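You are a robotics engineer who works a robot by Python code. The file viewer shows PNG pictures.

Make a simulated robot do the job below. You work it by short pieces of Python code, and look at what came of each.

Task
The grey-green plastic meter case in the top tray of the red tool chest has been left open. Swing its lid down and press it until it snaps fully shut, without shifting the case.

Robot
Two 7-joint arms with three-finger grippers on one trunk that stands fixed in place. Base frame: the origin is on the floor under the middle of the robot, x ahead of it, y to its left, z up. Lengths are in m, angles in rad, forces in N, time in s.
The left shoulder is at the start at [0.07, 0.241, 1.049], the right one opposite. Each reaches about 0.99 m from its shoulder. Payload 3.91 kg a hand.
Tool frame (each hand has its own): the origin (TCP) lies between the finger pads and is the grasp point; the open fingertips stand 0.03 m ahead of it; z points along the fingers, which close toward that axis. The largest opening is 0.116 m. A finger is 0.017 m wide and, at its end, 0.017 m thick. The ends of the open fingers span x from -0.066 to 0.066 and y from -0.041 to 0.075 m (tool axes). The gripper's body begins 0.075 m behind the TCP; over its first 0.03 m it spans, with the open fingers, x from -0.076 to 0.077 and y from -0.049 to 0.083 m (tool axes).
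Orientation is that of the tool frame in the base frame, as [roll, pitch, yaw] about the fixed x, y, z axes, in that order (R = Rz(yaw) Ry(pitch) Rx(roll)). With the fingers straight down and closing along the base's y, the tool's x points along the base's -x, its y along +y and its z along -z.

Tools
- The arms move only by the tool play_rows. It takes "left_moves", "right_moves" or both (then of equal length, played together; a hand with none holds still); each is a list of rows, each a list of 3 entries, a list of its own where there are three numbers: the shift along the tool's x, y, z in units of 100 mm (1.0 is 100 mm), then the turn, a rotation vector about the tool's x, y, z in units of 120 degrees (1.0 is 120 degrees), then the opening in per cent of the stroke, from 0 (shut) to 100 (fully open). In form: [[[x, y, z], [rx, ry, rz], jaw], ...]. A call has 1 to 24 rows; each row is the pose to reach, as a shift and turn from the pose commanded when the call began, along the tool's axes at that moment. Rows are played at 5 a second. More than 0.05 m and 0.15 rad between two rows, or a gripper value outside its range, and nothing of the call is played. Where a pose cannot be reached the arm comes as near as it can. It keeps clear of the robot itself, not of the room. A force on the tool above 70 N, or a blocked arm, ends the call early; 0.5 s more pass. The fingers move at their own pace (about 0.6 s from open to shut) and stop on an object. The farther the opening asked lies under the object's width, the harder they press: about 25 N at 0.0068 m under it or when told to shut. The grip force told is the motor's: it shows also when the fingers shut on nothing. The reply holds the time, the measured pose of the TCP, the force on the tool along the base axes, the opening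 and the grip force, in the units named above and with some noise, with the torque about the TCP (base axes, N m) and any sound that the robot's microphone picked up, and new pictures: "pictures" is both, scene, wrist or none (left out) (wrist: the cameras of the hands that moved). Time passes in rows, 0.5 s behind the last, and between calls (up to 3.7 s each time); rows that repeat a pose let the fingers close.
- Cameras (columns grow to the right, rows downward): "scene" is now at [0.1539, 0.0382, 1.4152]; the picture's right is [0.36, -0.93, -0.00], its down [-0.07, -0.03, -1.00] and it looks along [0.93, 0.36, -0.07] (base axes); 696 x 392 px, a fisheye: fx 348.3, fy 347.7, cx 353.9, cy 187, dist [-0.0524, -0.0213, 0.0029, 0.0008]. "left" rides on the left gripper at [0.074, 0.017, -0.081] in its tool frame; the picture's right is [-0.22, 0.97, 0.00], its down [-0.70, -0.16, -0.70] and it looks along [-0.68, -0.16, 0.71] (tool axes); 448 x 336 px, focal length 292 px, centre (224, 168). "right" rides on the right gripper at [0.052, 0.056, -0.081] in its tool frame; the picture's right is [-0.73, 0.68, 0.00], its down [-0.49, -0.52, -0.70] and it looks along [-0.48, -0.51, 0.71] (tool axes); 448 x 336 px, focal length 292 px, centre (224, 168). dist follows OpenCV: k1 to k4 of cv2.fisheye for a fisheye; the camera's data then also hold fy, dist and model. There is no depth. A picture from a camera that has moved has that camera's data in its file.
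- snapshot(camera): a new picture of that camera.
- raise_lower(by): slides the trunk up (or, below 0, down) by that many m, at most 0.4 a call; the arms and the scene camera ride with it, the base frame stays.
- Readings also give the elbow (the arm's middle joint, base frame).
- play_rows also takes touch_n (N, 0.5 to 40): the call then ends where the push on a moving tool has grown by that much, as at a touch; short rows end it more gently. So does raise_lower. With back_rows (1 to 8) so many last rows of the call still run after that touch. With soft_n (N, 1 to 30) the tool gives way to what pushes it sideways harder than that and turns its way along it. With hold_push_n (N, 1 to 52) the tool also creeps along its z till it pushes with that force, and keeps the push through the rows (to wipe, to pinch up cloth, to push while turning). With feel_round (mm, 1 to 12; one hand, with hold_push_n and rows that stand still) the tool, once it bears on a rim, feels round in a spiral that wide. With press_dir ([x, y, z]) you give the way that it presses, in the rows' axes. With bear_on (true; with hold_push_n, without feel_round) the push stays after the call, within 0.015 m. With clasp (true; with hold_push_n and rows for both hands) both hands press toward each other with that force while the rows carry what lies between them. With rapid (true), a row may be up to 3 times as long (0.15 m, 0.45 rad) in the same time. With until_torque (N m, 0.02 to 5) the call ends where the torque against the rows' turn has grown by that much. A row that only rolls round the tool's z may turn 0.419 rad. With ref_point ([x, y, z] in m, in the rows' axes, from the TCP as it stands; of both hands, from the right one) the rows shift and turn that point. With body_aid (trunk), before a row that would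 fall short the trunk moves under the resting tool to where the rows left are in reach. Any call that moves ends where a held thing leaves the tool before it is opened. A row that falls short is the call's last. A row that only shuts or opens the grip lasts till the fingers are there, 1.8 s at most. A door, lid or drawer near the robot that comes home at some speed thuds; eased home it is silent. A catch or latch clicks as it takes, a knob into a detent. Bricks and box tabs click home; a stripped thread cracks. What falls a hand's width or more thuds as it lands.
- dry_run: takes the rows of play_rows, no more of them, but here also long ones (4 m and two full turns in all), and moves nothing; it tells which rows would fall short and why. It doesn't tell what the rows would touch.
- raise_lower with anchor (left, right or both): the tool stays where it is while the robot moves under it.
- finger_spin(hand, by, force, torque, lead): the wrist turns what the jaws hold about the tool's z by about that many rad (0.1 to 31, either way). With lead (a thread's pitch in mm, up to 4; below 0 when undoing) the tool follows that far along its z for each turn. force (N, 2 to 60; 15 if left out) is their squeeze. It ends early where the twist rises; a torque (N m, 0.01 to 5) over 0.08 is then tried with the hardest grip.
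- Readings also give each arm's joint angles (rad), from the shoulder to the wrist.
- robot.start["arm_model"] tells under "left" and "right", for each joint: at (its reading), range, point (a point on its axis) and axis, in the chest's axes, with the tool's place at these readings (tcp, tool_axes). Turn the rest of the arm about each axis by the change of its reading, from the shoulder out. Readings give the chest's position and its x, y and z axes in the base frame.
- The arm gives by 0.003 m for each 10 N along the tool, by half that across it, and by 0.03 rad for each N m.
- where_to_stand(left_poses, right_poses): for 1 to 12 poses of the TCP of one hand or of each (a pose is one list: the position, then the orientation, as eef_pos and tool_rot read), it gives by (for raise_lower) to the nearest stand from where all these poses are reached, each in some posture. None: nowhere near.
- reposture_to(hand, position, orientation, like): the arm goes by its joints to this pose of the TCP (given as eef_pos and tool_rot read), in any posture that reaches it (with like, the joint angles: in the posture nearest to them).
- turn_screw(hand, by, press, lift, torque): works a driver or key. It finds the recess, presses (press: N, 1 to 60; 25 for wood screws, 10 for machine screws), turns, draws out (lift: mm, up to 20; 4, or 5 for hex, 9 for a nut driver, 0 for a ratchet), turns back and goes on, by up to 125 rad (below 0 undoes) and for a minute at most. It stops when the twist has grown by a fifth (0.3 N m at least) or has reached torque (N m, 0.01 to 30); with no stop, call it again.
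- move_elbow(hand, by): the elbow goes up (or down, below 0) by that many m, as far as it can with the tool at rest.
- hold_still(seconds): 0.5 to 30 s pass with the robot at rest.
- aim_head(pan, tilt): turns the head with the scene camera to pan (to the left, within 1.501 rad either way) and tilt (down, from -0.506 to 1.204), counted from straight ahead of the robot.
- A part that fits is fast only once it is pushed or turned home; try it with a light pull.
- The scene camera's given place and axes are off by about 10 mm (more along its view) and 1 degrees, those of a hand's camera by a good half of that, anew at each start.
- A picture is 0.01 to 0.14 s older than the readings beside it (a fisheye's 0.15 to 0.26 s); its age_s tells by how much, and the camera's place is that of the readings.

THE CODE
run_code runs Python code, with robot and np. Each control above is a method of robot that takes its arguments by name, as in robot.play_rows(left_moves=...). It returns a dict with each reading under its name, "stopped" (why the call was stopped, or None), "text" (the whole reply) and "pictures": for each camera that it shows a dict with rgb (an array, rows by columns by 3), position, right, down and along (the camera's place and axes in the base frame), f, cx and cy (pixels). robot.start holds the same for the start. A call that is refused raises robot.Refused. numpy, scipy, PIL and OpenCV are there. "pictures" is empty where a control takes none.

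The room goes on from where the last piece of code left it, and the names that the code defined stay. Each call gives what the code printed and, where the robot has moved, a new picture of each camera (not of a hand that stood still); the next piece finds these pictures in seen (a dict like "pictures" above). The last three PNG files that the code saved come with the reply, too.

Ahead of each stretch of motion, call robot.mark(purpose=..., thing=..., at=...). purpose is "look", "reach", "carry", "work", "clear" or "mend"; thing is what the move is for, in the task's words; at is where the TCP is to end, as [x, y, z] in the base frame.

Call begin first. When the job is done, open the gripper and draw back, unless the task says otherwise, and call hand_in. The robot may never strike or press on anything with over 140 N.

Request:
begin()

```text
The code runs in /workdir/runs/start0.
time_s: 0.0
left_eef_pos: [0.4851, 0.2405, 1.3834]
left_tool_rot: [-3.14, 0.0, 3.14]
left_force: [-0.4, 0.3, 0.6]
left_torque: [-0.05, 0.02, -0.04]
left_width: 0.1159
left_gripper_force: 0.1
left_joint angles: [2.967, 0.267, 0.492, 1.023, 0.916, -2.84, 1.564]
left_elbow: [0.1602, 0.3199, 1.3967]
right_eef_pos: [0.4861, -0.2412, 1.2824]
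right_tool_rot: [-3.141, 0.0, 3.141]
right_force: [0.5, 0.3, -0.3]
right_torque: [-0.03, -0.01, 0.01]
right_width: 0.1158
right_gripper_force: 0.1
right_joint angles: [2.686, 0.695, 1.155, 1.433, 1.178, 2.733, 2.709]
right_elbow: [0.2173, -0.4572, 1.3154]
trunk travel left (down, up): [-0.586, 0.254]
chest position: [0.0034, -0.0004, 1.0491]
chest axes: [[1.0, 0.0, -0.0031], [0.0, 1.0, 0.0003], [0.0031, -0.0003, 1.0]]
head pan, tilt: [0.372, 0.072]
at 0 s; pictures: scene, right, left
```

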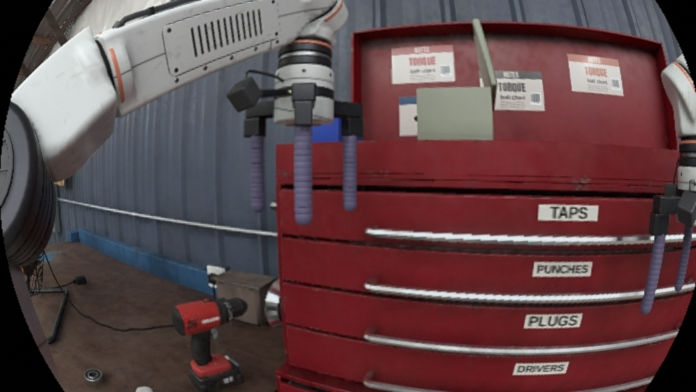

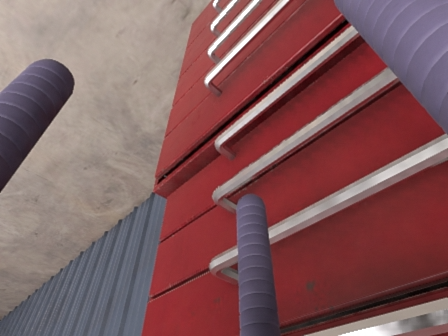

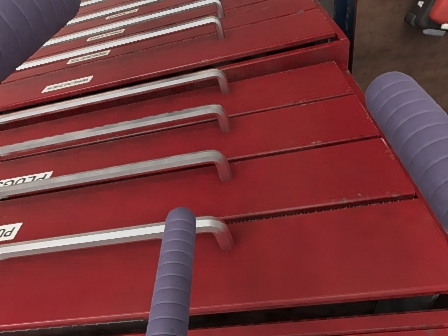

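```python
from PIL import Image
import cv2, json
s=robot.start
for k,v in s.items():
    if k not in('pictures',): print(k, v)
for k,p in s['pictures'].items():
    print(k,{a:b for a,b in p.items() if a!='rgb'})
im=Image.fromarray(s['pictures']['scene']['rgb'])
im.crop((340,0,696,200)).resize((1424,800),Image.LANCZOS).save('a.png')
```

```text
stopped None
text time_s: 0.0
left_eef_pos: [0.4851, 0.2405, 1.3834]
left_tool_rot: [-3.14, 0.0, 3.14]
left_force: [-0.4, 0.3, 0.6]
left_torque: [-0.05, 0.02, -0.04]
left_width: 0.1159
left_gripper_force: 0.1
left_joint angles: [2.967, 0.267, 0.492, 1.023, 0.916, -2.84, 1.564]
left_elbow: [0.1602, 0.3199, 1.3967]
right_eef_pos: [0.4861, -0.2412, 1.2824]
right_tool_rot: [-3.141, 0.0, 3.141]
right_force: [0.5, 0.3, -0.3]
right_torque: [-0.03, -0.01, 0.01]
right_width: 0.1158
right_gripper_force: 0.1
right_joint angles: [2.686, 0.695, 1.155, 1.433, 1.178, 2.733, 2.709]
right_elbow: [0.2173, -0.4572, 1.3154]
trunk travel left (down, up): [-0.586, 0.254]
chest position: [0.0034, -0.0004, 1.0491]
chest axes: [[1.0, 0.0, -0.0031], [0.0, 1.0, 0.0003], [0.0031, -0.0003, 1.0]]
head pan, tilt: [0.372, 0.072]
time_s 0.0
left_eef_pos [0.4851, 0.2405, 1.3834]
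left_tool_rot [-3.14, 0.0, 3.14]
left_force [-0.4, 0.3, 0.6]
left_torque [-0.05, 0.02, -0.04]
left_width 0.1159
left_gripper_force 0.1
left_joint angles [2.967, 0.267, 0.492, 1.023, 0.916, -2.84, 1.564]
left_elbow [0.1602, 0.3199, 1.3967]
right_eef_pos [0.4861, -0.2412, 1.2824]
right_tool_rot [-3.141, 0.0, 3.141]
right_force [0.5, 0.3, -0.3]
right_torque [-0.03, -0.01, 0.01]
right_width 0.1158
right_gripper_force 0.1
right_joint angles [2.686, 0.695, 1.155, 1.433, 1.178, 2.733, 2.709]
right_elbow [0.2173, -0.4572, 1.3154]
trunk travel left (down, up) [-0.586, 0.254]
chest position [0.0034, -0.0004, 1.0491]
chest axes [[1.0, 0.0, -0.0031], [0.0, 1.0, 0.0003], [0.0031, -0.0003, 1.0]]
head pan, tilt [0.372, 0.072]
arm_model {'left': {'at': [2.96758, 0.26738, 0.49131, 1.02311, 0.91595, -2.84052, 1.56469], 'range': [[-1.15192, 2.96706], [-0.40143, 2.56563], [-2.56563, 2.56563], [0.03491, 2.51327], [-2.86234, 2.86234], [-2.86234, 2.86234], [-3.00197, 3.00197]], 'point': [[0.0668, 0.1654, 0.0005], [0.0668, 0.2413, 0.0005], [0.085, 0.2707, 0.106], [0.1565, 0.3245, 0.3513], [0.2514, 0.3083, 0.437], [0.4756, 0.2418, 0.5621], [0.4759, 0.2417, 0.5071]], 'axis': [[0.0, -1.0, 0.0003], [-0.9854, 0.0001, 0.1702], [-0.1641, -0.2646, -0.9503], [0.4253, 0.8502, -0.3102], [-0.8454, 0.2507, -0.4717], [-0.8692, -0.0052, 0.4945], [-0.0065, 0.0011, 1.0]], 'slides': [False, False, False, False, False, False, False], 'tcp': [0.477, 0.2415, 0.3371], 'tool_axes': [[-1.0, -0.0004, -0.0065], [-0.0004, 1.0, -0.0011], [0.0065, -0.0011, -1.0]]}, 'right': {'at': [2.68554, 0.69394, 1.15628, 1.43309, 1.17722, 2.73336, 2.70805], 'range': [[-1.15192, 2.96706], [-0.40143, 2.56563], [-2.56563, 2.56563], [0.03491, 2.51327], [-2.86234, 2.86234], [-2.86234, 2.86234], [-3.00197, 3.00197]], 'point': [[0.0668, -0.1647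, 0.0006], [0.0668, -0.2406, 0.0007], [0.1041, -0.3116, 0.0774], [0.2114, -0.4544, 0.268], [0.3017, -0.4021, 0.3437], [0.4763, -0.2405, 0.4608], [0.4766, -0.2405, 0.4058]], 'axis': [[0.0, -1.0, 0.0003], [0.8992, -0.0002, -0.4376], [0.3364, -0.6393, 0.6915], [-0.7102, 0.3099, 0.6321], [0.6587, 0.6094, 0.4413], [0.3666, 0.7856, -0.4985], [0.0054, -0.0004, -1.0]], 'slides': [False, False, False, False, False, False, False], 'tcp': [0.4775, -0.2406, 0.2358], 'tool_axes': [[-1.0, 0.0002, -0.0054], [0.0002, 1.0, -0.0004], [0.0054, -0.0004, -1.0]]}}
scene {'position': array([0.1539, 0.0382, 1.4152]), 'right': array([ 0.3635, -0.9316, -0.0014]), 'down': array([-0.0704, -0.0259, -0.9972]), 'along': array([ 0.9289,  0.3626, -0.075 ]), 'f': 348.3, 'cx': 353.9, 'cy': 187.0, 'fy': 347.7, 'dist': array([-0.0524, -0.0213,  0.0029,  0.0008]), 'model': 'fisheye', 'age_s': 0.21}
right {'position': array([ 0.433 , -0.1865,  1.3639]), 'right': array([ 7.322e-01,  6.812e-01, -6.000e-04]), 'down': array([ 0.4881, -0.524 ,  0.6981]), 'along': array([ 0.4751, -0.5113, -0.7161]), 'f': 292.1, 'cx': 224.0, 'cy': 168.0, 'age_s': 0.041}
left {'position': array([0.4117, 0.2579, 1.4648]), 'right': array([ 0.2231,  0.9748, -0.0015]), 'down': array([ 0.6959, -0.1582,  0.7005]), 'along': array([ 0.6827, -0.1573, -0.7136]), 'f': 292.1, 'cx': 224.0, 'cy': 168.0, 'age_s': 0.052}
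at 0 s; pictures: a.png
```

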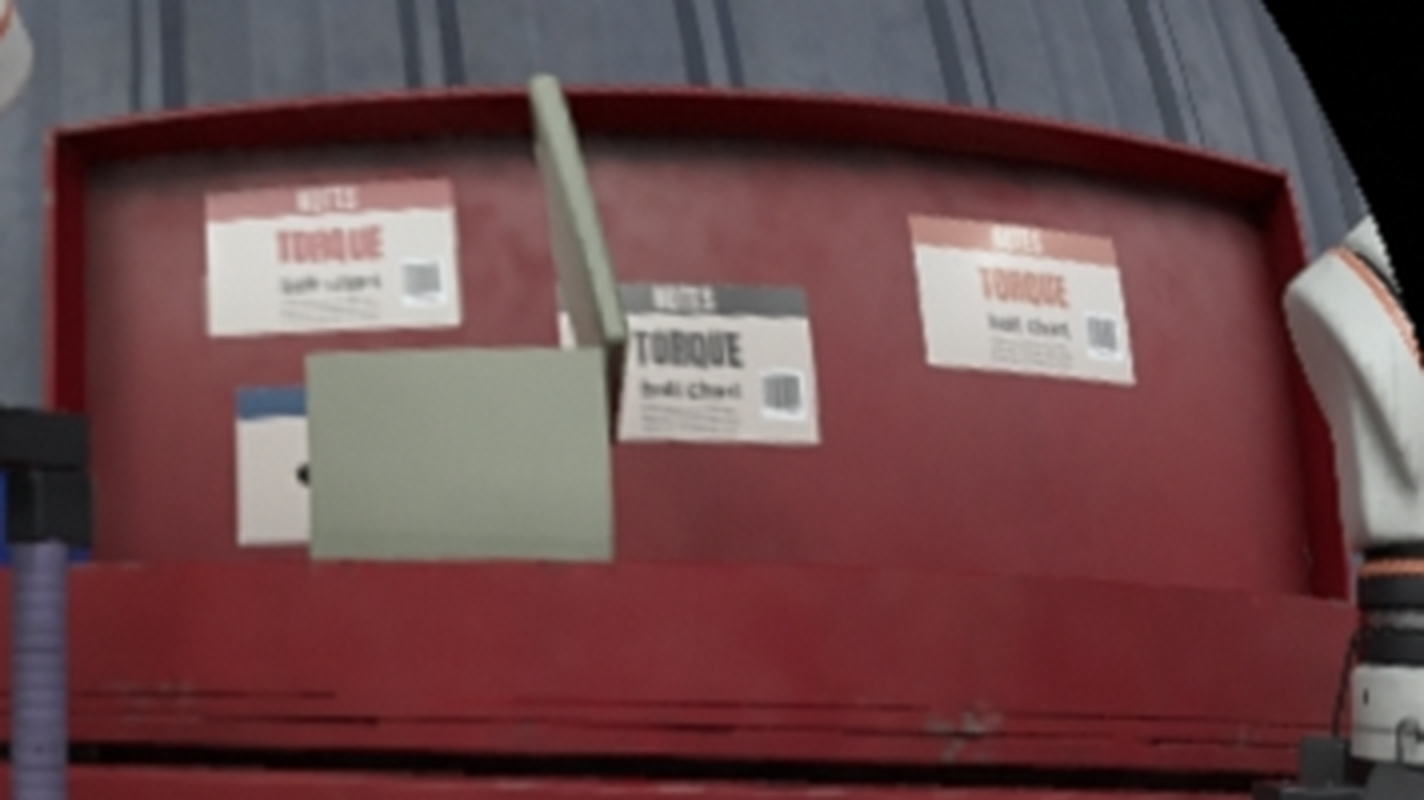

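```python
from scipy.spatial.transform import Rotation as Rot
np.set_printoptions(precision=4,suppress=True)
def ray(p,u,v):
    if p.get('model')=='fisheye':
        K=np.array([[p['f'],0,p['cx']],[0,p['fy'],p['cy']],[0,0,1.]])
        q=cv2.fisheye.undistortPoints(np.array([[[u,v]]],float),K,np.array(p['dist'],float))[0,0]
    else: q=[(u-p['cx'])/p['f'],(v-p['cy'])/p['f']]
    d=q[0]*np.array(p['right'])+q[1]*np.array(p['down'])+np.array(p['along'])
    return np.array(p['position']),d/np.linalg.norm(d)
def proj(p,X):
    X=np.atleast_2d(X)-np.array(p['position'])
    c=np.stack([X@np.array(p['right']),X@np.array(p['down']),X@np.array(p['along'])],1)
    if p.get('model')=='fisheye':
        r=np.hypot(c[:,0],c[:,1]);th=np.arctan2(r,c[:,2]);k=p['dist']
        td=th*(1+k[0]*th**2+k[1]*th**4+k[2]*th**6+k[3]*th**8)
        return np.stack([p['cx']+p['f']*td*c[:,0]/r,p['cy']+p['fy']*td*c[:,1]/r],1)
    return np.stack([p['cx']+p['f']*c[:,0]/c[:,2],p['cy']+p['f']*c[:,1]/c[:,2]],1)
def tri(*obs):
    A=np.zeros((3,3));b=np.zeros(3)
    rs=[ray(*o) for o in obs]
    for o,d in rs:
        M=np.eye(3)-np.outer(d,d);A+=M;b+=M@o
    X=np.linalg.solve(A,b)
    return X,[round(float(np.linalg.norm(np.cross(X-o,d))),4) for o,d in rs]
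def onplane(p,u,v,ax,val):
    o,d=ray(p,u,v);return o+d*(val-o[ax])/d[ax]
P0=s['pictures']
for sv in [(368,233),(368,288),(367,338),(366,381)]:
    for lv in [(220,224),(219,156),(219,110),(219,74)]:
        print(sv,lv,tri((P0['scene'],*sv),(P0['left'],*lv)))
for uv in [(417,88),(491,86),(418,140),(493,140),(475,19),(278,145),(676,149)]:
    print(uv,[onplane(P0['scene'],*uv,0,x) for x in (0.6,0.65,0.7)])
```

```text
(368, 233) (220, 224) (array([0.6323, 0.2031, 1.3082]), [0.0006, 0.0006])
(368, 233) (219, 156) (array([0.5675, 0.2018, 1.3092]), [0.0237, 0.0237])
(368, 233) (219, 110) (array([0.5279, 0.201 , 1.3157]), [0.0351, 0.0351])
(368, 233) (219, 74) (array([0.5025, 0.2004, 1.3218]), [0.0421, 0.0421])
(368, 288) (220, 224) (array([0.6844, 0.2005, 1.2328]), [0.0339, 0.0339])
(368, 288) (219, 156) (array([0.6264, 0.2015, 1.2219]), [0.002, 0.002])
(368, 288) (219, 110) (array([0.5734, 0.2012, 1.2327]), [0.0206, 0.0206])
(368, 288) (219, 74) (array([0.5366, 0.2007, 1.2444]), [0.0317, 0.0317])
(367, 338) (220, 224) (array([0.6803, 0.1934, 1.1849]), [0.0731, 0.0731])
(367, 338) (219, 156) (array([0.6804, 0.1994, 1.1255]), [0.026, 0.026])
(367, 338) (219, 110) (array([0.6233, 0.201 , 1.1335]), [0.0019, 0.0019])
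(367, 338) (219, 74) (array([0.5753, 0.201 , 1.152 ]), [0.0186, 0.0186])
(366, 381) (220, 224) (array([0.6038, 0.1826, 1.1956]), [0.1084, 0.1084])
(366, 381) (219, 156) (array([0.709 , 0.1937, 1.0434]), [0.0586, 0.0586])
(366, 381) (219, 110) (array([0.6722, 0.199 , 1.024 ]), [0.0208, 0.0208])
(366, 381) (219, 74) (array([0.6173, 0.2004, 1.045 ]), [0.0031, 0.0031])
(417, 88) [array([0.6   , 0.123 , 1.5124]), array([0.65  , 0.1325, 1.5233]), array([0.7   , 0.142 , 1.5342])]
(491, 86) [array([0.6   , 0.0242, 1.5137]), array([0.65  , 0.0226, 1.5247]), array([0.7   , 0.021 , 1.5357])]
(418, 140) [array([0.6   , 0.1229, 1.4428]), array([0.65  , 0.1324, 1.4459]), array([0.7   , 0.1419, 1.449 ])]
(493, 140) [array([0.6   , 0.0243, 1.4435]), array([0.65  , 0.0228, 1.4467]), array([0.7   , 0.0212, 1.4498])]
(475, 19) [array([0.6   , 0.0374, 1.6104]), array([0.65  , 0.0373, 1.6323]), array([0.7   , 0.0372, 1.6542])]
(278, 145) [array([0.6   , 0.3371, 1.4406]), array([0.65  , 0.3706, 1.4434]), array([0.7   , 0.4041, 1.4463])]
(676, 149) [array([ 0.6   , -0.2813,  1.4465]), array([ 0.65  , -0.3171,  1.45  ]), array([ 0.7   , -0.3529,  1.4535])]
at 0 s; pictures: none, as the robot has not moved
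```

```python
robot.mark(purpose="reach",thing="meter case lid",at=[0.486,-0.241,1.53])
r=robot.raise_lower(by=0.25)
print(r['text'])
```

```text
time_s: 3.5
left_eef_pos: [0.4857, 0.2419, 1.6331]
left_tool_rot: [-3.14, -0.002, 3.14]
left_force: [1.7, -0.5, -0.2]
left_torque: [0.0, 0.0, -0.01]
left_width: 0.1159
left_gripper_force: 0.1
left_joint angles: [2.967, 0.271, 0.494, 1.026, 0.911, -2.84, 1.566]
left_elbow: [0.1599, 0.3245, 1.6494]
right_eef_pos: [0.4868, -0.2403, 1.5308]
right_tool_rot: [-3.141, -0.001, 3.141]
right_force: [0.0, -0.2, -0.4]
right_torque: [0.03, -0.03, 0.01]
right_width: 0.1158
right_gripper_force: 0.0
right_joint angles: [2.684, 0.695, 1.157, 1.435, 1.176, 2.735, 2.709]
right_elbow: [0.2157, -0.4531, 1.5648]
trunk travel left (down, up): [-0.836, 0.004]
chest position: [0.0038, -0.0, 1.2996]
chest axes: [[1.0, 0.0, -0.0033], [0.0, 1.0, 0.0004], [0.0033, -0.0004, 1.0]]
head pan, tilt: [0.372, 0.072]
at 4 s; pictures: scene, right, left
```

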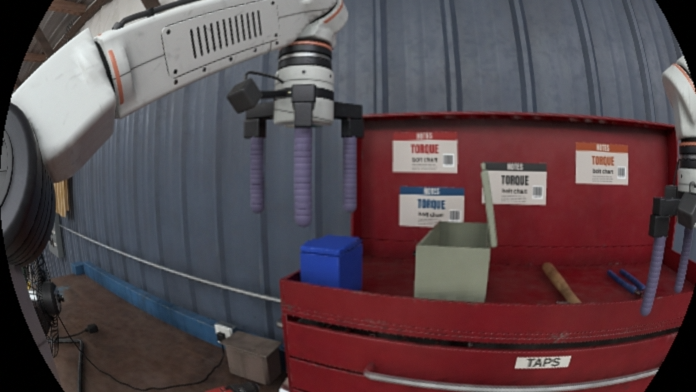

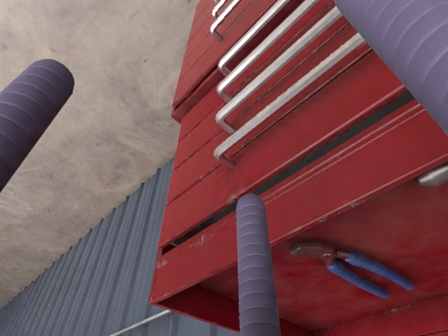

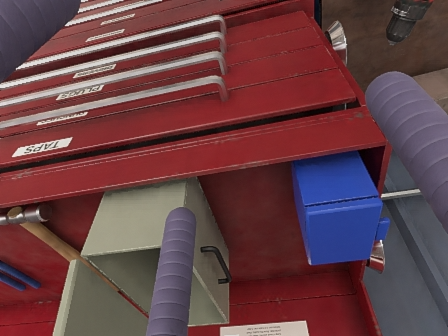

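```python
P1=dict(seen)
def avg(cam,n=6):
    ps=[robot.snapshot(camera=cam)['pictures'][cam] for _ in range(n)]
    p=dict(ps[-1]);p['rgb']=np.mean([q['rgb'] for q in ps],0).round().astype(np.uint8)
    for k in('position','right','down','along'):p[k]=np.mean([q[k] for q in ps],0)
    return p
def crop(p,box,sc,name,pts=None,gamma=1.0):
    a=(255*(p['rgb']/255.)**gamma).astype(np.uint8)
    im=Image.fromarray(a).crop(box);im=im.resize((im.width*sc,im.height*sc),Image.BICUBIC)
    a=np.array(im)
    for x in range((box[0]+9)//10*10,box[2],10):
        X=int((x-box[0]+.5)*sc);cv2.line(a,(X,0),(X,8),(255,255,0),1);cv2.putText(a,str(x),(X-12,20),0,0.35,(255,255,0),1)
    for y in range((box[1]+9)//10*10,box[3],10):
        Y=int((y-box[1]+.5)*sc);cv2.line(a,(0,Y),(8,Y),(255,255,0),1);cv2.putText(a,str(y),(10,Y+4),0,0.35,(255,255,0),1)
    if pts is not None:
        for u,v in pts: cv2.circle(a,(int((u-box[0]+.5)*sc),int((v-box[1]+.5)*sc)),3,(0,255,255),1)
    Image.fromarray(a).save(name)
for k,p in P1.items():print(k,{a:b for a,b in p.items() if a!='rgb'})
crop(P1['scene'],(395,150,525,315),7,'a.png',gamma=0.8)
crop(P1['left'],(30,160,270,336),5,'b.png',gamma=0.8)
crop(P0['scene'],(395,5,525,155),7,'c.png',gamma=0.8)
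```

```text
scene {'position': array([0.1548, 0.0381, 1.6652]), 'right': array([ 0.3635, -0.9316, -0.0016]), 'down': array([-0.0706, -0.0259, -0.9972]), 'along': array([ 0.9289,  0.3626, -0.0752]), 'f': 348.3, 'cx': 353.9, 'cy': 187.0, 'fy': 347.7, 'dist': array([-0.0524, -0.0213,  0.0029,  0.0008]), 'model': 'fisheye', 'age_s': 0.203}
right {'position': array([ 0.4342, -0.1872,  1.6121]), 'right': array([ 0.7326,  0.6807, -0.0015]), 'down': array([ 0.488 , -0.5237,  0.6983]), 'along': array([ 0.4746, -0.5123, -0.7158]), 'f': 292.1, 'cx': 224.0, 'cy': 168.0, 'age_s': 0.034}
left {'position': array([0.412 , 0.2569, 1.7129]), 'right': array([ 0.2237,  0.9746, -0.0003]), 'down': array([ 0.6964, -0.1597,  0.6997]), 'along': array([ 0.6819, -0.1567, -0.7145]), 'f': 292.1, 'cx': 224.0, 'cy': 168.0, 'age_s': 0.045}
at 4 s; pictures: a.png, b.png, c.png
```

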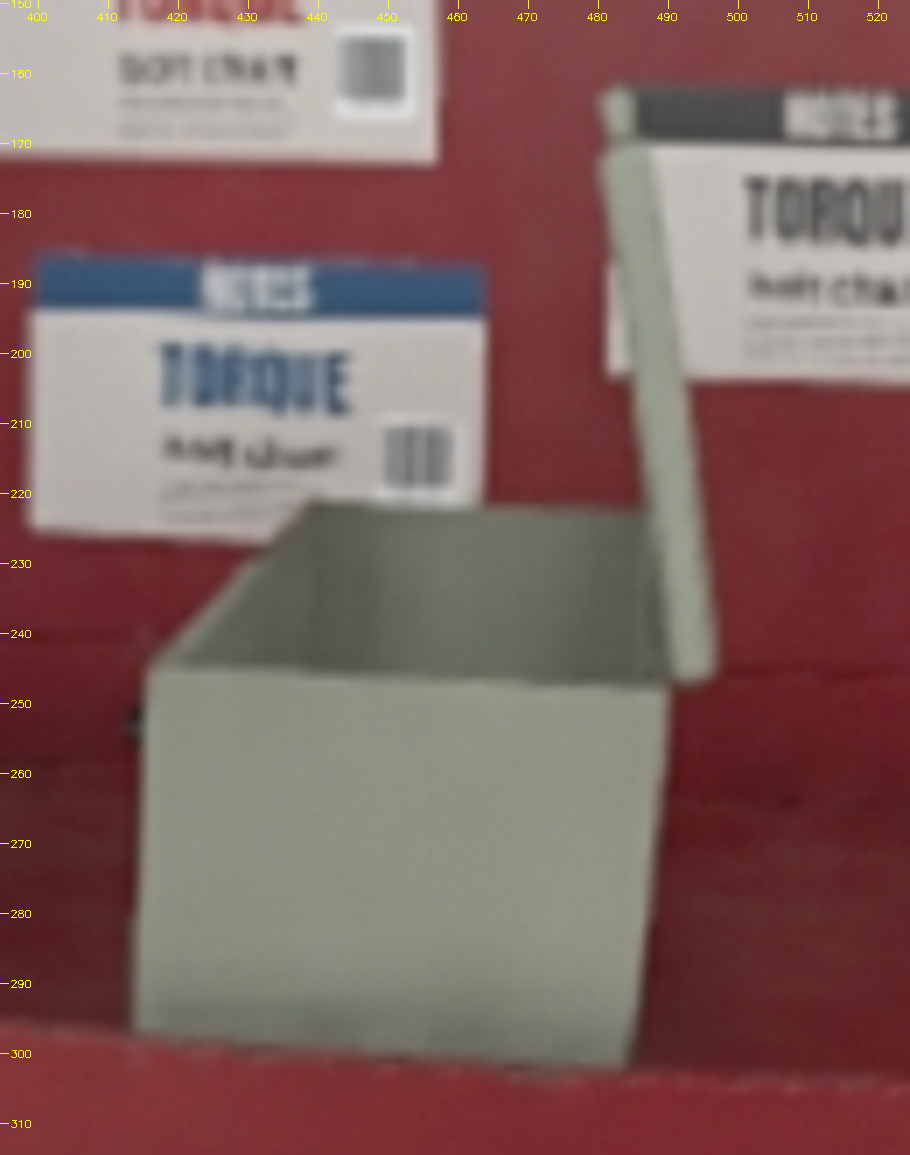

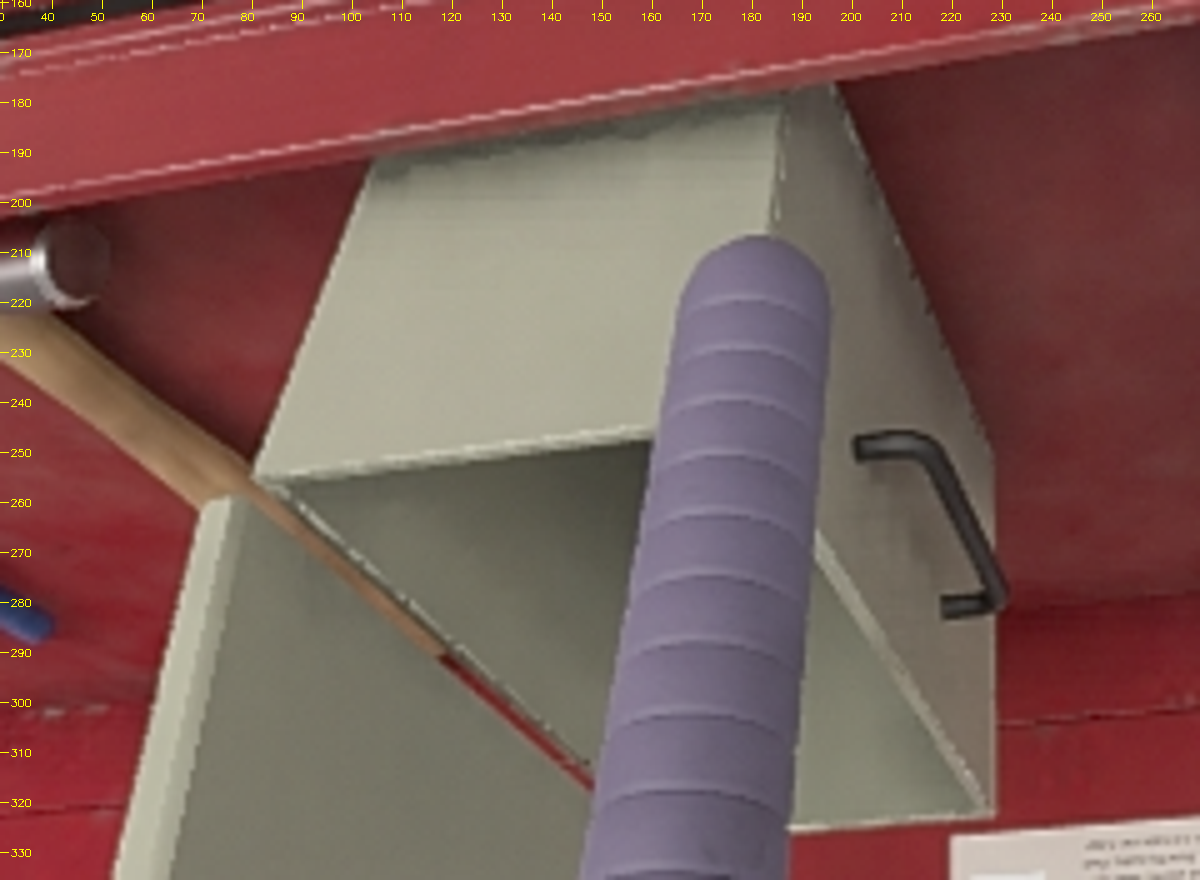

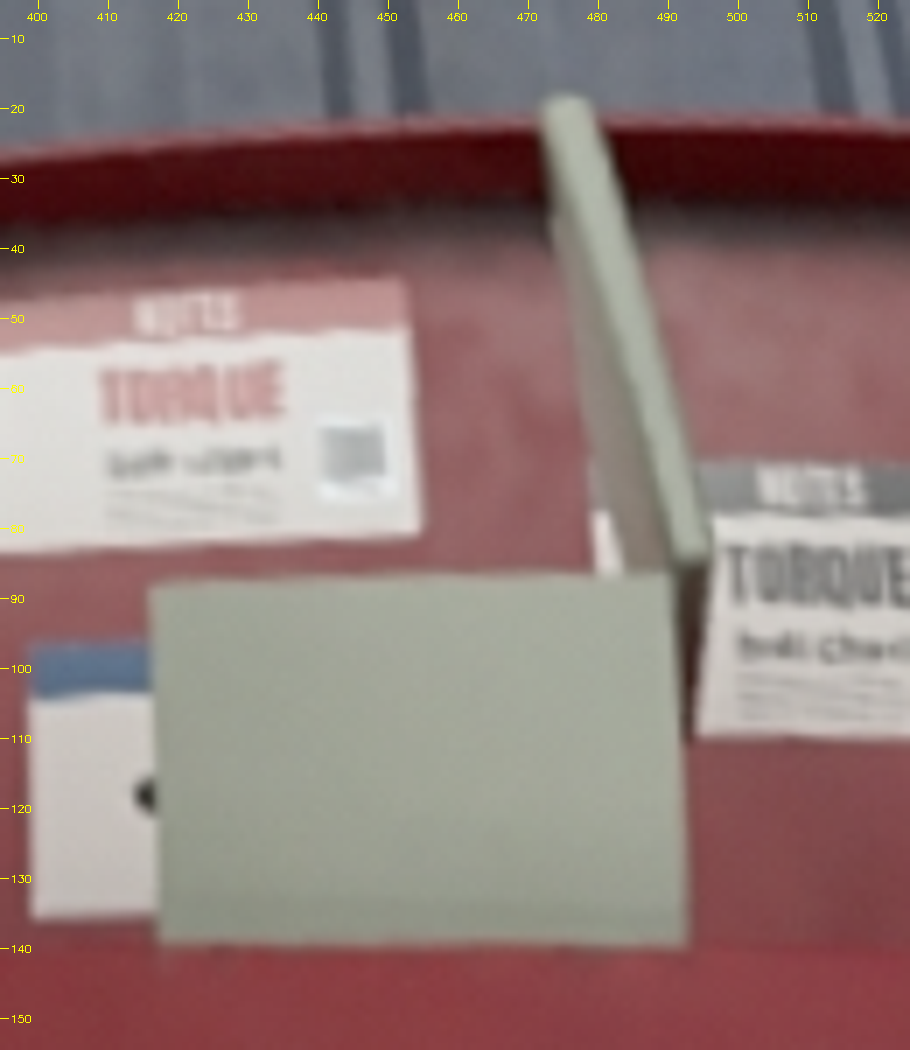

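```python
S0,S1,L1,R1=P0['scene'],P1['scene'],P1['left'],P1['right']
print('front-left top',tri((S0,416,88),(S1,415.5,244.7)))
print('front-right top',tri((S0,490.5,86.3),(S1,490.3,248)),tri((S0,490.5,86.3),(S1,490.3,248),(L1,80,254.5)))
print('back-left top',tri((S1,438.5,221),(L1,228.5,323)))
print('lid top front',tri((S0,475.5,18.5),(S1,484,170.5)))
print('lid top front in',tri((S0,472,19.5),(S1,480.5,171)),'out',tri((S0,478.5,18.2),(S1,487.5,170.3)))
print('lid bottom front out',tri((S0,496.3,84.5),(S1,497.3,246)),tri((S0,496.3,84.5),(S1,497.3,246),(L1,70,260.5)))
print('lid bottom front in',tri((S0,490.5,85),(S1,490.5,247)))
for z in (1.530,1.535,1.54):
    print(z,'S',[onplane(S1,*uv,2,z) for uv in [(415.5,244.7),(490.3,248),(438.5,221),(487,222.7)]])
    print(z,'L',[onplane(L1,*uv,2,z) for uv in [(80,254.5),(159,244.5),(193,265),(228.5,323),(188,325.6),(148,315)]])
print('chest lid TL',tri((S0,352.5,33),(S1,354,114)))
print('chest lid TR',tri((S0,661,44),(S1,676,125)))
print('note',tri((S0,391.5,48),(S1,392.5,131.5)),tri((S0,399,96.5),(S1,399.5,186)))
print('tray front-left top',tri((S0,277.5,145),(S1,280.5,281),(L1,388,143)))
print('tab',[onplane(S1,482.8,162,0,x) for x in (0.8,0.83,0.86)])
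crop(S1,(260,90,696,392),3,'a.png',gamma=0.8)
```

```text
front-left top (array([0.6895, 0.1414, 1.532 ]), [0.0002, 0.0002])
front-right top (array([0.6893, 0.0211, 1.5329]), [0.0011, 0.0011]) (array([0.684 , 0.0202, 1.534 ]), [0.0031, 0.0002, 0.003])
back-left top (array([0.9689, 0.1388, 1.5277]), [0.0042, 0.0042])
lid top front (array([0.6936, 0.036 , 1.6523]), [0.0003, 0.0003])
lid top front in (array([0.6957, 0.0418, 1.6514]), [0.0006, 0.0006]) out (array([0.6934, 0.0306, 1.6528]), [0.0005, 0.0005])
lid bottom front out (array([0.6904, 0.0108, 1.5362]), [0.0018, 0.0018]) (array([0.6853, 0.0094, 1.5381]), [0.0045, 0.0007, 0.0048])
lid bottom front in (array([0.6882, 0.021 , 1.5348]), [0.0011, 0.0011])
1.53 S [array([0.6974, 0.1428, 1.53  ]), array([0.7009, 0.0197, 1.53  ]), array([0.9335, 0.1362, 1.53  ]), array([0.9362, 0.0236, 1.53  ])]
1.53 L [array([0.6925, 0.0101, 1.53  ]), array([0.6925, 0.1139, 1.53  ]), array([0.7494, 0.1381, 1.53  ]), array([0.9741, 0.1362, 1.53  ]), array([0.9711, 0.0599, 1.53  ]), array([0.9038, 0.0092, 1.53  ])]
1.535 S [array([0.6773, 0.1389, 1.535 ]), array([0.6807, 0.0204, 1.535 ]), array([0.9047, 0.1325, 1.535 ]), array([0.9073, 0.0242, 1.535 ])]
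1.535 L [array([0.6849, 0.0168, 1.535 ]), array([0.6848, 0.1178, 1.535 ]), array([0.7402, 0.1413, 1.535 ]), array([0.9588, 0.1395, 1.535 ]), array([0.9559, 0.0653, 1.535 ]), array([0.8903, 0.016 , 1.535 ])]
1.54 S [array([0.6573, 0.135 , 1.54  ]), array([0.6605, 0.0211, 1.54  ]), array([0.8759, 0.1289, 1.54  ]), array([0.8784, 0.0247, 1.54  ])]
1.54 L [array([0.6772, 0.0236, 1.54  ]), array([0.6771, 0.1217, 1.54  ]), array([0.731 , 0.1446, 1.54  ]), array([0.9434, 0.1428, 1.54  ]), array([0.9406, 0.0706, 1.54  ]), array([0.8769, 0.0227, 1.54  ])]
chest lid TL (array([1.0652, 0.3952, 1.7982]), [0.0022, 0.0022])
chest lid TR (array([ 1.042 , -0.5991,  1.7965]), [0.0039, 0.0039])
note (array([1.0988, 0.2896, 1.7481]), [0.0006, 0.0006]) (array([1.0865, 0.2671, 1.596 ]), [0.0002, 0.0002])
tray front-left top (array([0.6745, 0.3924, 1.4431]), [0.004, 0.0031, 0.0056])
tab [array([0.8   , 0.0377, 1.6653]), array([0.83  , 0.0376, 1.6653]), array([0.86  , 0.0376, 1.6653])]
at 4 s; pictures: a.png
```

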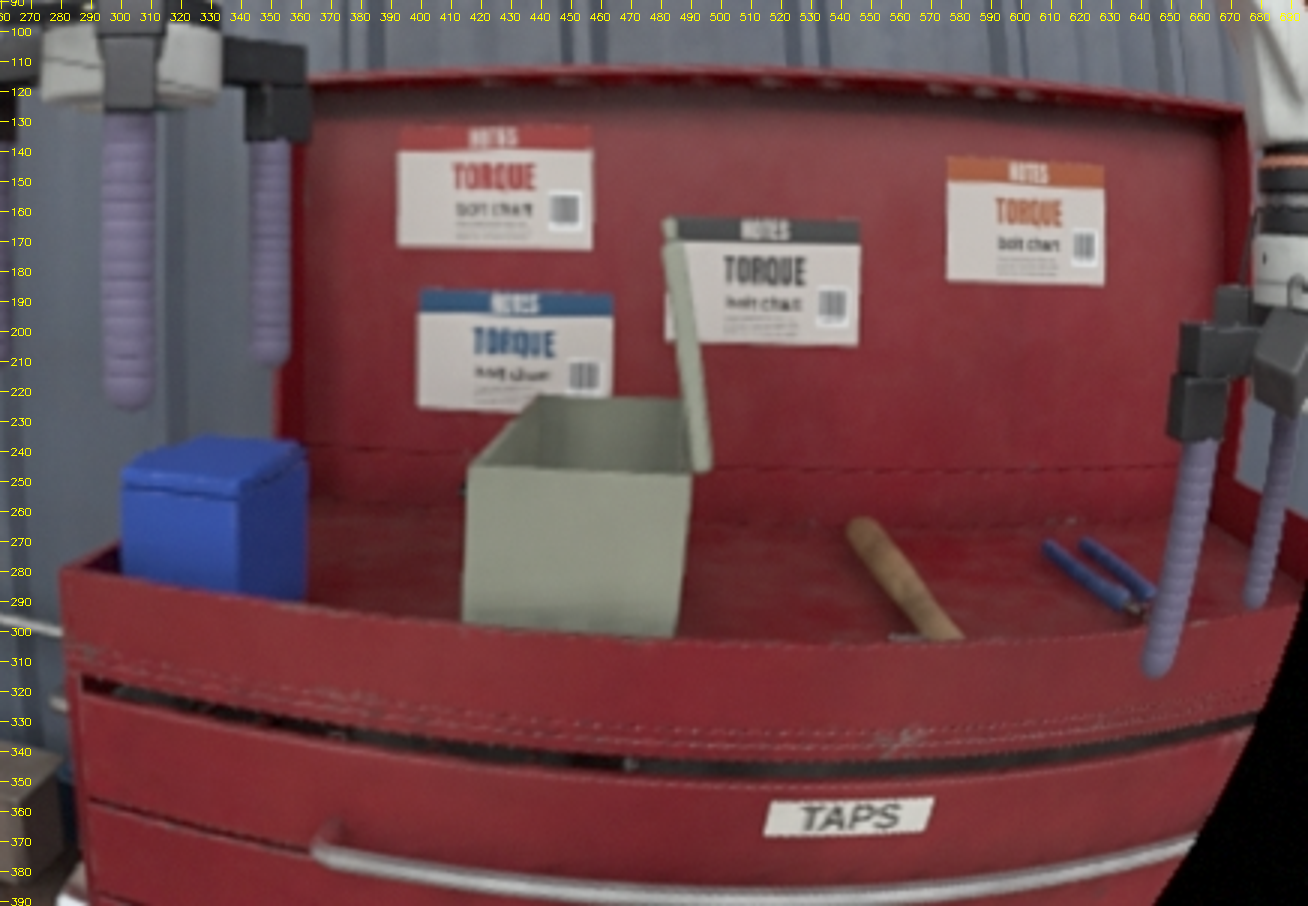

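```python
def Rtool(pitch,yaw,roll):
    p,y,rl=np.radians([pitch,yaw,roll])
    z=np.array([np.cos(p)*np.cos(y),np.cos(p)*np.sin(y),-np.sin(p)])
    x=np.array([-np.sin(y),np.cos(y),0]);yy=np.cross(z,x)
    return np.stack([x,yy,z],1)@Rot.from_rotvec([0,0,rl]).as_matrix()
def rows(p0,R0,poses):
    return [[list(map(float,R0.T@(p-p0)/0.1)),list(map(float,Rot.from_matrix(R0.T@R).as_rotvec()/np.radians(120))),float(j)] for p,R,j in poses]
cur_p=np.array(r['right_eef_pos']);cur_R=Rot.from_euler('xyz',r['right_tool_rot']).as_matrix()
M=s['arm_model']['right'];CP=np.array(r['chest position']);CA=np.array(r['chest axes']).T
def fk(q):
    T=np.eye(4);pts=[]
    for i in range(7):
        a=np.array(M['axis'][i]);a=a/np.linalg.norm(a);p=np.array(M['point'][i])
        pts.append(CP+CA@(T[:3,:3]@p+T[:3,3]))
        Ri=Rot.from_rotvec(a*(q[i]-M['at'][i])).as_matrix();Ti=np.eye(4);Ti[:3,:3]=Ri;Ti[:3,3]=p-Ri@p;T=T@Ti
    return CP+CA@(T[:3,:3]@np.array(M['tcp'])+T[:3,3]),CA@T[:3,:3]@np.array(M['tool_axes']).T,pts
from scipy.optimize import least_squares
lo,hi=np.array(M['range']).T
def ik(p,R,q0):
    def f(q):
        a,b,_=fk(q);return np.r_[(a-p)*10,Rot.from_matrix(R.T@b).as_rotvec()*2,(q-q0)*0.02]
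    o=least_squares(f,np.clip(q0,lo+1e-3,hi-1e-3),bounds=(lo,hi));return o.x,np.linalg.norm(o.fun[:3])/10
q0=np.array(r['right_joint angles']);print(fk(q0)[:2])
def interp(p0,R0,p1,R1,ts):
    rv=Rot.from_matrix(R0.T@R1).as_rotvec()
    return [(p0+(p1-p0)*t,R0@Rot.from_rotvec(rv*t).as_matrix()) for t in ts]
for roll in (0,-30,120,180):
  for (p1,y1,p2,y2,X) in [(25,35,40,28,0.78),(30,35,42,28,0.77)]:
    Ra=Rtool(p1,y1,roll);Rb=Rtool(p2,y2,roll)
    pa=np.array([X,-0.01,1.64])-0.0215*Ra[:,2];pb=np.array([X,0.12,1.55])-0.0215*Rb[:,2]
    q=q0.copy();e=0
    for p,R in interp(cur_p,cur_R,pa,Ra,np.linspace(0.1,1,10)): q,ee=ik(p,R,q);e=max(e,ee)
    qa=q.copy()
    for p,R in interp(pa,Ra,pb,Rb,np.linspace(0.25,1,4)): q,ee=ik(p,R,q);e=max(e,ee)
    print(roll,p1,y1,p2,y2,X,'turn',round(Rot.from_matrix(cur_R.T@Ra).magnitude(),2),qa,q,round(e,4))
    print('   ',robot.dry_run(right_moves=rows(cur_p,cur_R,[(pa,Ra,0),(pb,Rb,0)]))['text'])
```

```text
(array([ 0.4819, -0.2407,  1.5328]), array([[-1.    ,  0.0013, -0.0001],
       [ 0.0013,  1.    , -0.0004],
       [ 0.0001, -0.0004, -1.    ]]))
0 25 35 40 28 0.78 turn 1.45 [ 2.1934 -0.0049  2.5656  0.0349  0.8707  1.8544  3.002 ] [ 2.1555 -0.2007  2.5656  0.0349  0.5896  1.9925  3.002 ] 0.0621
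    right hand would fall short: row 1, 2 (row 1: joint 6, 7 at its end (1 is at the shoulder); short by 0.262 m and 1.03 rad; another posture of the arm reaches the last pose; with body_aid the robot looks for a place from which the rows are in reach)
0 30 35 42 28 0.77 turn 1.39 [ 2.1223 -0.0079  2.5656  0.568  -0.3561  2.8623  3.002 ] [ 1.9924 -0.2235  2.5656  0.6365 -0.6175  2.8623  3.002 ] 0.0983
    right hand would fall short: row 1, 2 (row 1: joint 6, 7 at its end (1 is at the shoulder); short by 0.258 m and 0.977 rad; another posture of the arm reaches the last pose; with body_aid the robot looks for a place from which the rows are in reach)
-30 25 35 40 28 0.78 turn 1.21 [ 2.2447 -0.0752  2.5656  0.0349  0.719   1.7385  3.002 ] [ 2.1834 -0.2683  2.5656  0.0349  0.5256  1.8288  3.002 ] 0.0307
    right hand would fall short: row 1, 2 (row 1: joint 3, 7 at its end (1 is at the shoulder); short by 0.156 m and 0.524 rad; another posture of the arm reaches the last pose; with body_aid the robot looks for a place from which the rows are in reach)
-30 30 35 42 28 0.77 turn 1.13 [ 2.269  -0.0892  2.5656  0.0349  0.6141  1.8346  3.002 ] [ 2.2003 -0.2799  2.5656  0.0349  0.4582  1.9024  3.002 ] 0.0323
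    right hand would fall short: row 1, 2 (row 1: joint 3, 7 at its end (1 is at the shoulder); short by 0.138 m and 0.436 rad; another posture of the arm reaches the last pose; with body_aid the robot looks for a place from which the rows are in reach)
120 25 35 40 28 0.78 turn 3.07 [ 2.5866 -0.0952 -0.4221  0.8324  2.8623  2.8623  3.002 ] [ 2.5672 -0.4014 -0.5907  0.9209  2.8623  2.8623  3.002 ] 0.2549
    right hand would fall short: row 1, 2 (row 1: joint 5, 7 at its end (1 is at the shoulder); short by 0.242 m and 2.007 rad; another posture of the arm reaches the last pose; with body_aid the robot looks for a place from which the rows are in reach)
120 30 35 42 28 0.77 turn 3.07 [ 2.6399 -0.2183 -0.5837  0.9141  2.8623  2.8623  3.002 ] [ 2.5764 -0.4014 -0.589   0.9328  2.8623  2.8623  3.002 ] 0.2514
    right hand would fall short: row 1, 2 (row 1: joint 5, 7 at its end (1 is at the shoulder); short by 0.238 m and 1.99 rad; another posture of the arm reaches the last pose; with body_aid the robot looks for a place from which the rows are in reach)
180 25 35 40 28 0.78 turn 2.34 [2.1672 0.3621 1.7804 1.0127 1.3218 1.2759 1.4027] [2.1924 0.0011 1.63   0.7455 1.2631 1.4564 1.5064] 0.0
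    every row is in reach
180 30 35 42 28 0.77 turn 2.32 [2.2099 0.3187 1.7527 0.9335 1.3421 1.3955 1.3234] [ 2.2075 -0.0067  1.623   0.7367  1.272   1.5057  1.4842] 0.0
    every row is in reach
at 4 s; pictures: scene
```

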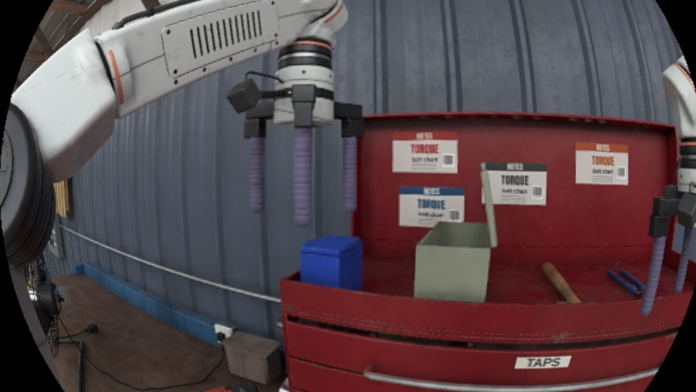

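```python
ROLL=-210;XC=0.785;H=np.array([0.019,1.535])
def arc(th,rad=0.096,off=0.028):
    t=np.radians(th);k=np.clip(1-th/85,0,1)
    R=Rtool(28+12*k,35-7*k,ROLL)
    c=H+rad*np.array([np.cos(t),np.sin(t)])+off*np.array([-np.sin(t),np.cos(t)])
    return np.array([XC,*c])-0.0215*R[:,2],R
Ra=Rtool(28,35,ROLL);pa=np.array([0.775,-0.04,1.638])-0.0215*Ra[:,2]
n=24
w=np.ones(n);w[:3]=[.35,.65,.9];w[-3:]=[.9,.65,.35];ts=np.cumsum(w)/w.sum()
# swing of the finger axis and roll about it, blended
z0,z1=cur_R[:,2],Ra[:,2];ax=np.cross(z0,z1);ang=np.arccos(z0@z1);ax/=np.linalg.norm(ax)
tw=Rot.from_matrix((Rot.from_rotvec(ax*ang).as_matrix()@cur_R).T@Ra).as_rotvec()
print(ang,tw)
mid=np.array([0.66,-0.17,1.635])
app=[((1-t)**2*cur_p+2*t*(1-t)*mid+t*t*pa,Rot.from_rotvec(ax*ang*t).as_matrix()@cur_R@Rot.from_rotvec(tw*t).as_matrix(),max(0,100*(1-t/0.5)) if t<0.42 else 0) for t in ts]
q=q0.copy();pR=cur_R
for p,R,j in app:
    q,e=ik(p,R,q);print(p,round(j),round(Rot.from_matrix(pR.T@R).magnitude(),3),q,round(e,4),'cam',p+R@[.052,.056,-.081]);pR=R
for th in (85,60,40,20,0,-5):
    q,e=ik(*arc(th),q);print(th,arc(th)[0],q,round(e,4),fk(q)[2][3],fk(q)[2][5])
print(robot.dry_run(right_moves=rows(cur_p,cur_R,app))['text'])
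print(robot.dry_run(right_moves=rows(cur_p,cur_R,app[1::2]+[(*arc(t),0) for t in (85,70,55,40,25,10,0,-6)]))['text'])
```

```text
1.0832631700505877 [ 0.     -0.     -2.7059]
[ 0.4923 -0.238   1.5341] 97 0.047 [2.6625 0.6839 1.1725 1.4086 1.1846 2.7068 2.6814] 0.0 cam [ 0.4369 -0.1851  1.6149]
[ 0.5025 -0.2337  1.5402] 91 0.087 [2.6441 0.6716 1.1958 1.3759 1.2004 2.6688 2.6268] 0.0 cam [ 0.4408 -0.1868  1.6201]
[ 0.5164 -0.2277  1.5483] 83 0.12 [2.6199 0.6544 1.2269 1.3322 1.2212 2.6165 2.5499] 0.0 cam [ 0.4467 -0.1896  1.6263]
[ 0.5316 -0.2207  1.5569] 73 0.134 [2.5945 0.6353 1.2599 1.286  1.2426 2.5584 2.4631] 0.0 cam [ 0.4541 -0.193   1.6319]
[ 0.5464 -0.2136  1.5652] 64 0.134 [2.5704 0.6164 1.2918 1.2425 1.2625 2.5004 2.3752] 0.0 cam [ 0.4623 -0.1966  1.6362]
[ 0.5609 -0.2062  1.573 ] 55 0.134 [2.5475 0.5979 1.3227 1.2017 1.2809 2.4421 2.2865] 0.0 cam [ 0.4716 -0.2002  1.6392]
[ 0.5751 -0.1987  1.5805] 46 0.134 [2.5255 0.5799 1.3528 1.164  1.2979 2.3834 2.1972] 0.0 cam [ 0.482  -0.2037  1.6413]
[ 0.5891 -0.1909  1.5876] 37 0.134 [2.5042 0.5625 1.3823 1.1293 1.3136 2.3241 2.1076] 0.0 cam [ 0.4935 -0.2069  1.6425]
[ 0.6026 -0.1829  1.5944] 28 0.134 [2.4836 0.5459 1.4112 1.098  1.328  2.2641 2.0178] 0.0 cam [ 0.5061 -0.2097  1.643 ]
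[ 0.6159 -0.1748  1.6007] 18 0.134 [2.4635 0.5302 1.4395 1.0701 1.3413 2.2034 1.928 ] 0.0 cam [ 0.5199 -0.2119  1.6431]
[ 0.6289 -0.1664  1.6067] 0 0.134 [2.4439 0.5154 1.4672 1.0457 1.3533 2.1417 1.8383] 0.0 cam [ 0.5347 -0.2134  1.6428]
[ 0.6416 -0.1578  1.6122] 0 0.134 [2.4244 0.5015 1.4943 1.025  1.3642 2.079  1.7488] 0.0 cam [ 0.5504 -0.2141  1.6425]
[ 0.6539 -0.149   1.6174] 0 0.134 [2.4052 0.4887 1.5208 1.0078 1.3738 2.0154 1.6596] 0.0 cam [ 0.5669 -0.2139  1.6422]
[ 0.666  -0.14    1.6222] 0 0.134 [2.386  0.4768 1.5465 0.9943 1.3823 1.9507 1.5707] 0.0 cam [ 0.5841 -0.2128  1.6422]
[ 0.6777 -0.1308  1.6266] 0 0.134 [2.3667 0.4659 1.5713 0.9842 1.3894 1.885  1.4823] 0.0 cam [ 0.6018 -0.2107  1.6426]
[ 0.6891 -0.1214  1.6307] 0 0.134 [2.3473 0.4559 1.5953 0.9775 1.3953 1.8183 1.3943] 0.0 cam [ 0.6198 -0.2076  1.6434]
[ 0.7002 -0.1118  1.6343] 0 0.134 [2.3277 0.4465 1.6181 0.9738 1.3997 1.7506 1.3068] 0.0 cam [ 0.6378 -0.2034  1.6449]
[ 0.711  -0.102   1.6376] 0 0.134 [2.3079 0.4378 1.6398 0.9729 1.4026 1.6821 1.2199] 0.0 cam [ 0.6557 -0.1982  1.647 ]
[ 0.7215 -0.0919  1.6405] 0 0.134 [2.2878 0.4295 1.6602 0.9744 1.4039 1.6126 1.1335] 0.0 cam [ 0.6732 -0.1919  1.6498]
[ 0.7317 -0.0817  1.643 ] 0 0.134 [2.2674 0.4215 1.6791 0.978  1.4036 1.5423 1.0477] 0.0 cam [ 0.6902 -0.1845  1.6532]
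[ 0.7416 -0.0713  1.6451] 0 0.134 [2.2468 0.4135 1.6964 0.9833 1.4015 1.4712 0.9626] 0.0 cam [ 0.7063 -0.1762  1.6572]
[ 0.7502 -0.0617  1.6467] 0 0.12 [2.2281 0.4061 1.7105 0.989  1.3981 1.4066 0.8868] 0.0 cam [ 0.72   -0.1679  1.6613]
[ 0.7562 -0.0547  1.6476] 0 0.087 [2.2146 0.4007 1.7198 0.9936 1.3946 1.3595 0.8325] 0.0 cam [ 0.7293 -0.1614  1.6645]
[ 0.7594 -0.0509  1.6481] 0 0.047 [2.2072 0.3977 1.7244 0.9962 1.3923 1.3341 0.8034] 0.0 cam [ 0.7341 -0.1578  1.6663]
85 [ 0.7694 -0.0114  1.6432] [2.199  0.3093 1.7194 0.93   1.3813 1.307  0.8308] 0.0 [ 0.361  -0.3227  1.5168] [ 0.6067 -0.1254  1.7488]
60 [0.7696 0.0328 1.6434] [2.2356 0.1607 1.6812 0.7741 1.3684 1.3754 0.8278] 0.0 [ 0.3601 -0.268   1.5314] [ 0.6087 -0.0715  1.761 ]
40 [0.7698 0.0653 1.6303] [2.2443 0.0603 1.6519 0.6802 1.357  1.4159 0.8382] 0.0 [ 0.3594 -0.2306  1.5337] [ 0.6111 -0.0312  1.7572]
20 [0.7701 0.0912 1.6071] [ 2.2371 -0.0075  1.6229  0.6364  1.3427  1.4438  0.8685] 0.0 [ 0.3604 -0.2054  1.5299] [0.6143 0.0024 1.7431]
0 [0.7705 0.1073 1.5768] [ 2.2188 -0.0336  1.5937  0.653   1.3257  1.4611  0.9208] 0.0 [ 0.3643 -0.1957  1.5232] [0.6183 0.0263 1.7214]
-5 [0.7705 0.1093 1.5683] [ 2.2092 -0.017   1.5918  0.6954  1.3185  1.4454  0.9519] 0.0 [ 0.367  -0.2019  1.5207] [0.6183 0.0284 1.713 ]
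every row is in reach
every row is in reach
at 4 s; pictures: scene
```

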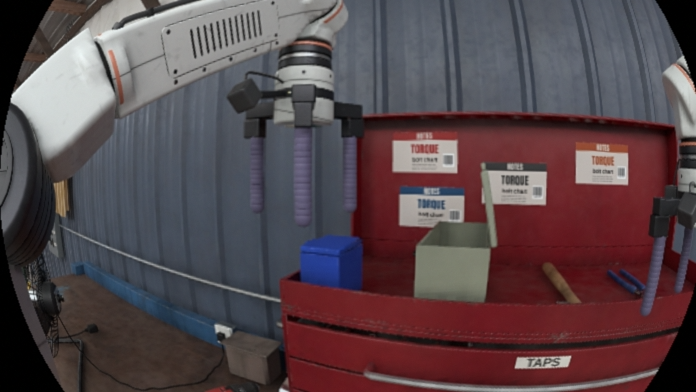

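```python
robot.mark(purpose="reach",thing="meter case lid",at=[float(x) for x in pa])
r=robot.play_rows(right_moves=rows(cur_p,cur_R,app))
print(r['text'])
cmd_p,cmd_R=pa,Ra
def meas(r):return np.array(r['right_eef_pos']),Rot.from_euler('xyz',r['right_tool_rot']).as_matrix()
print(meas(r)[0]-cmd_p,Rot.from_matrix(cmd_R.T@meas(r)[1]).as_rotvec())
```

```text
time_s: 9.4
left_eef_pos: [0.4872, 0.2415, 1.6322]
left_tool_rot: [-3.14, 0.0, 3.14]
left_force: [0.6, -0.6, 0.1]
left_torque: [-0.02, -0.03, 0.01]
left_width: 0.1159
left_gripper_force: 0.2
left_joint angles: [2.972, 0.267, 0.489, 1.026, 0.92, -2.843, 1.567]
left_elbow: [0.1577, 0.324, 1.6479]
right_eef_pos: [0.7575, -0.05, 1.6502]
right_tool_rot: [-2.12, -0.456, -0.699]
right_force: [1.2, 0.3, -0.9]
right_torque: [0.01, -0.02, -0.01]
right_width: 0.0083
right_gripper_force: 25.0
right_joint angles: [2.222, 0.407, 1.719, 1.018, 1.391, 1.337, 0.822]
right_elbow: [0.3467, -0.3609, 1.517]
right joints allow a turn about the tool's z of: [2.269, -3.665]
trunk travel left (down, up): [-0.836, 0.004]
chest position: [0.0054, -0.0001, 1.2999]
chest axes: [[1.0, 0.0, -0.0038], [0.0, 1.0, -0.0002], [0.0038, 0.0002, 1.0]]
head pan, tilt: [0.372, 0.072]
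[-0.0019  0.0009  0.0021] [-0.0002  0.0022  0.0028]
at 10 s; pictures: scene, right
```

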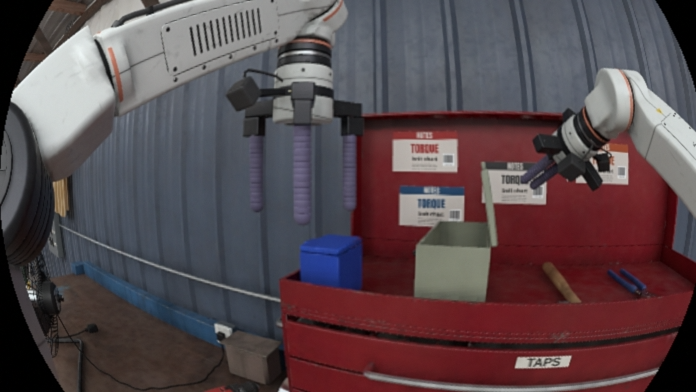

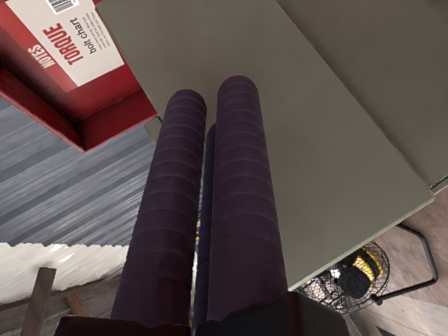

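```python
S2,R2=seen['scene'],seen['right']
mp,mR=meas(r)
tips=[mp+mR@np.array([0.0127*np.cos(a),0.0127*np.sin(a),0.0215]) for a in np.radians([90,210,330])]
print(tips)
crop(S2,(460,90,660,260),6,'a.png',pts=proj(S2,tips),gamma=0.8)
mod=[[0.69,0.0108,1.5362],[0.69,0.0306,1.6528],[0.8,0.0306,1.6528],[0.9,0.0306,1.6528],[0.8,0.0108,1.5362],[0.689,0.021,1.533]]
crop(R2,(0,0,448,336),3,'b.png',pts=proj(R2,tips+mod),gamma=0.6)
print('lid bottom front out',tri((S0,496.3,84.5),(S1,497.3,246),(L1,70,260.5),(R2,435,197)))
for uv in [(435,197),(300,283),(277,0),(158,116),(144,124),(94,5)]:
    print(uv,[onplane(R2,*uv,1,y) for y in (0.005,0.011,0.025,0.031)])
```

```text
[array([ 0.7725, -0.0473,  1.6304]), array([ 0.7658, -0.0287,  1.6401]), array([ 0.7809, -0.0414,  1.6498])]
lid bottom front out (array([0.6858, 0.0107, 1.5396]), [0.0049, 0.0027, 0.0049, 0.0054])
(435, 197) [array([0.6896, 0.005 , 1.5502]), array([0.688 , 0.011 , 1.5458]), array([0.6844, 0.025 , 1.5357]), array([0.6829, 0.031 , 1.5313])]
(300, 283) [array([0.694, 0.005, 1.643]), array([0.6926, 0.011 , 1.6421]), array([0.6894, 0.025 , 1.6399]), array([0.688 , 0.031 , 1.6389])]
(277, 0) [array([0.8509, 0.005 , 1.5475]), array([0.8553, 0.011 , 1.543 ]), array([0.8654, 0.025 , 1.5326]), array([0.8698, 0.031 , 1.5282])]
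(158, 116) [array([0.8177, 0.005 , 1.6598]), array([0.8209, 0.011 , 1.6594]), array([0.8282, 0.025 , 1.6586]), array([0.8313, 0.031 , 1.6583])]
(144, 124) [array([0.8176, 0.005 , 1.6695]), array([0.8207, 0.011 , 1.6695]), array([0.828 , 0.025 , 1.6695]), array([0.8312, 0.031 , 1.6695])]
(94, 5) [array([0.9131, 0.005 , 1.6566]), array([0.9197, 0.011 , 1.6562]), array([0.9352, 0.025 , 1.6551]), array([0.9418, 0.031 , 1.6546])]
at 10 s; pictures: a.png, b.png
```

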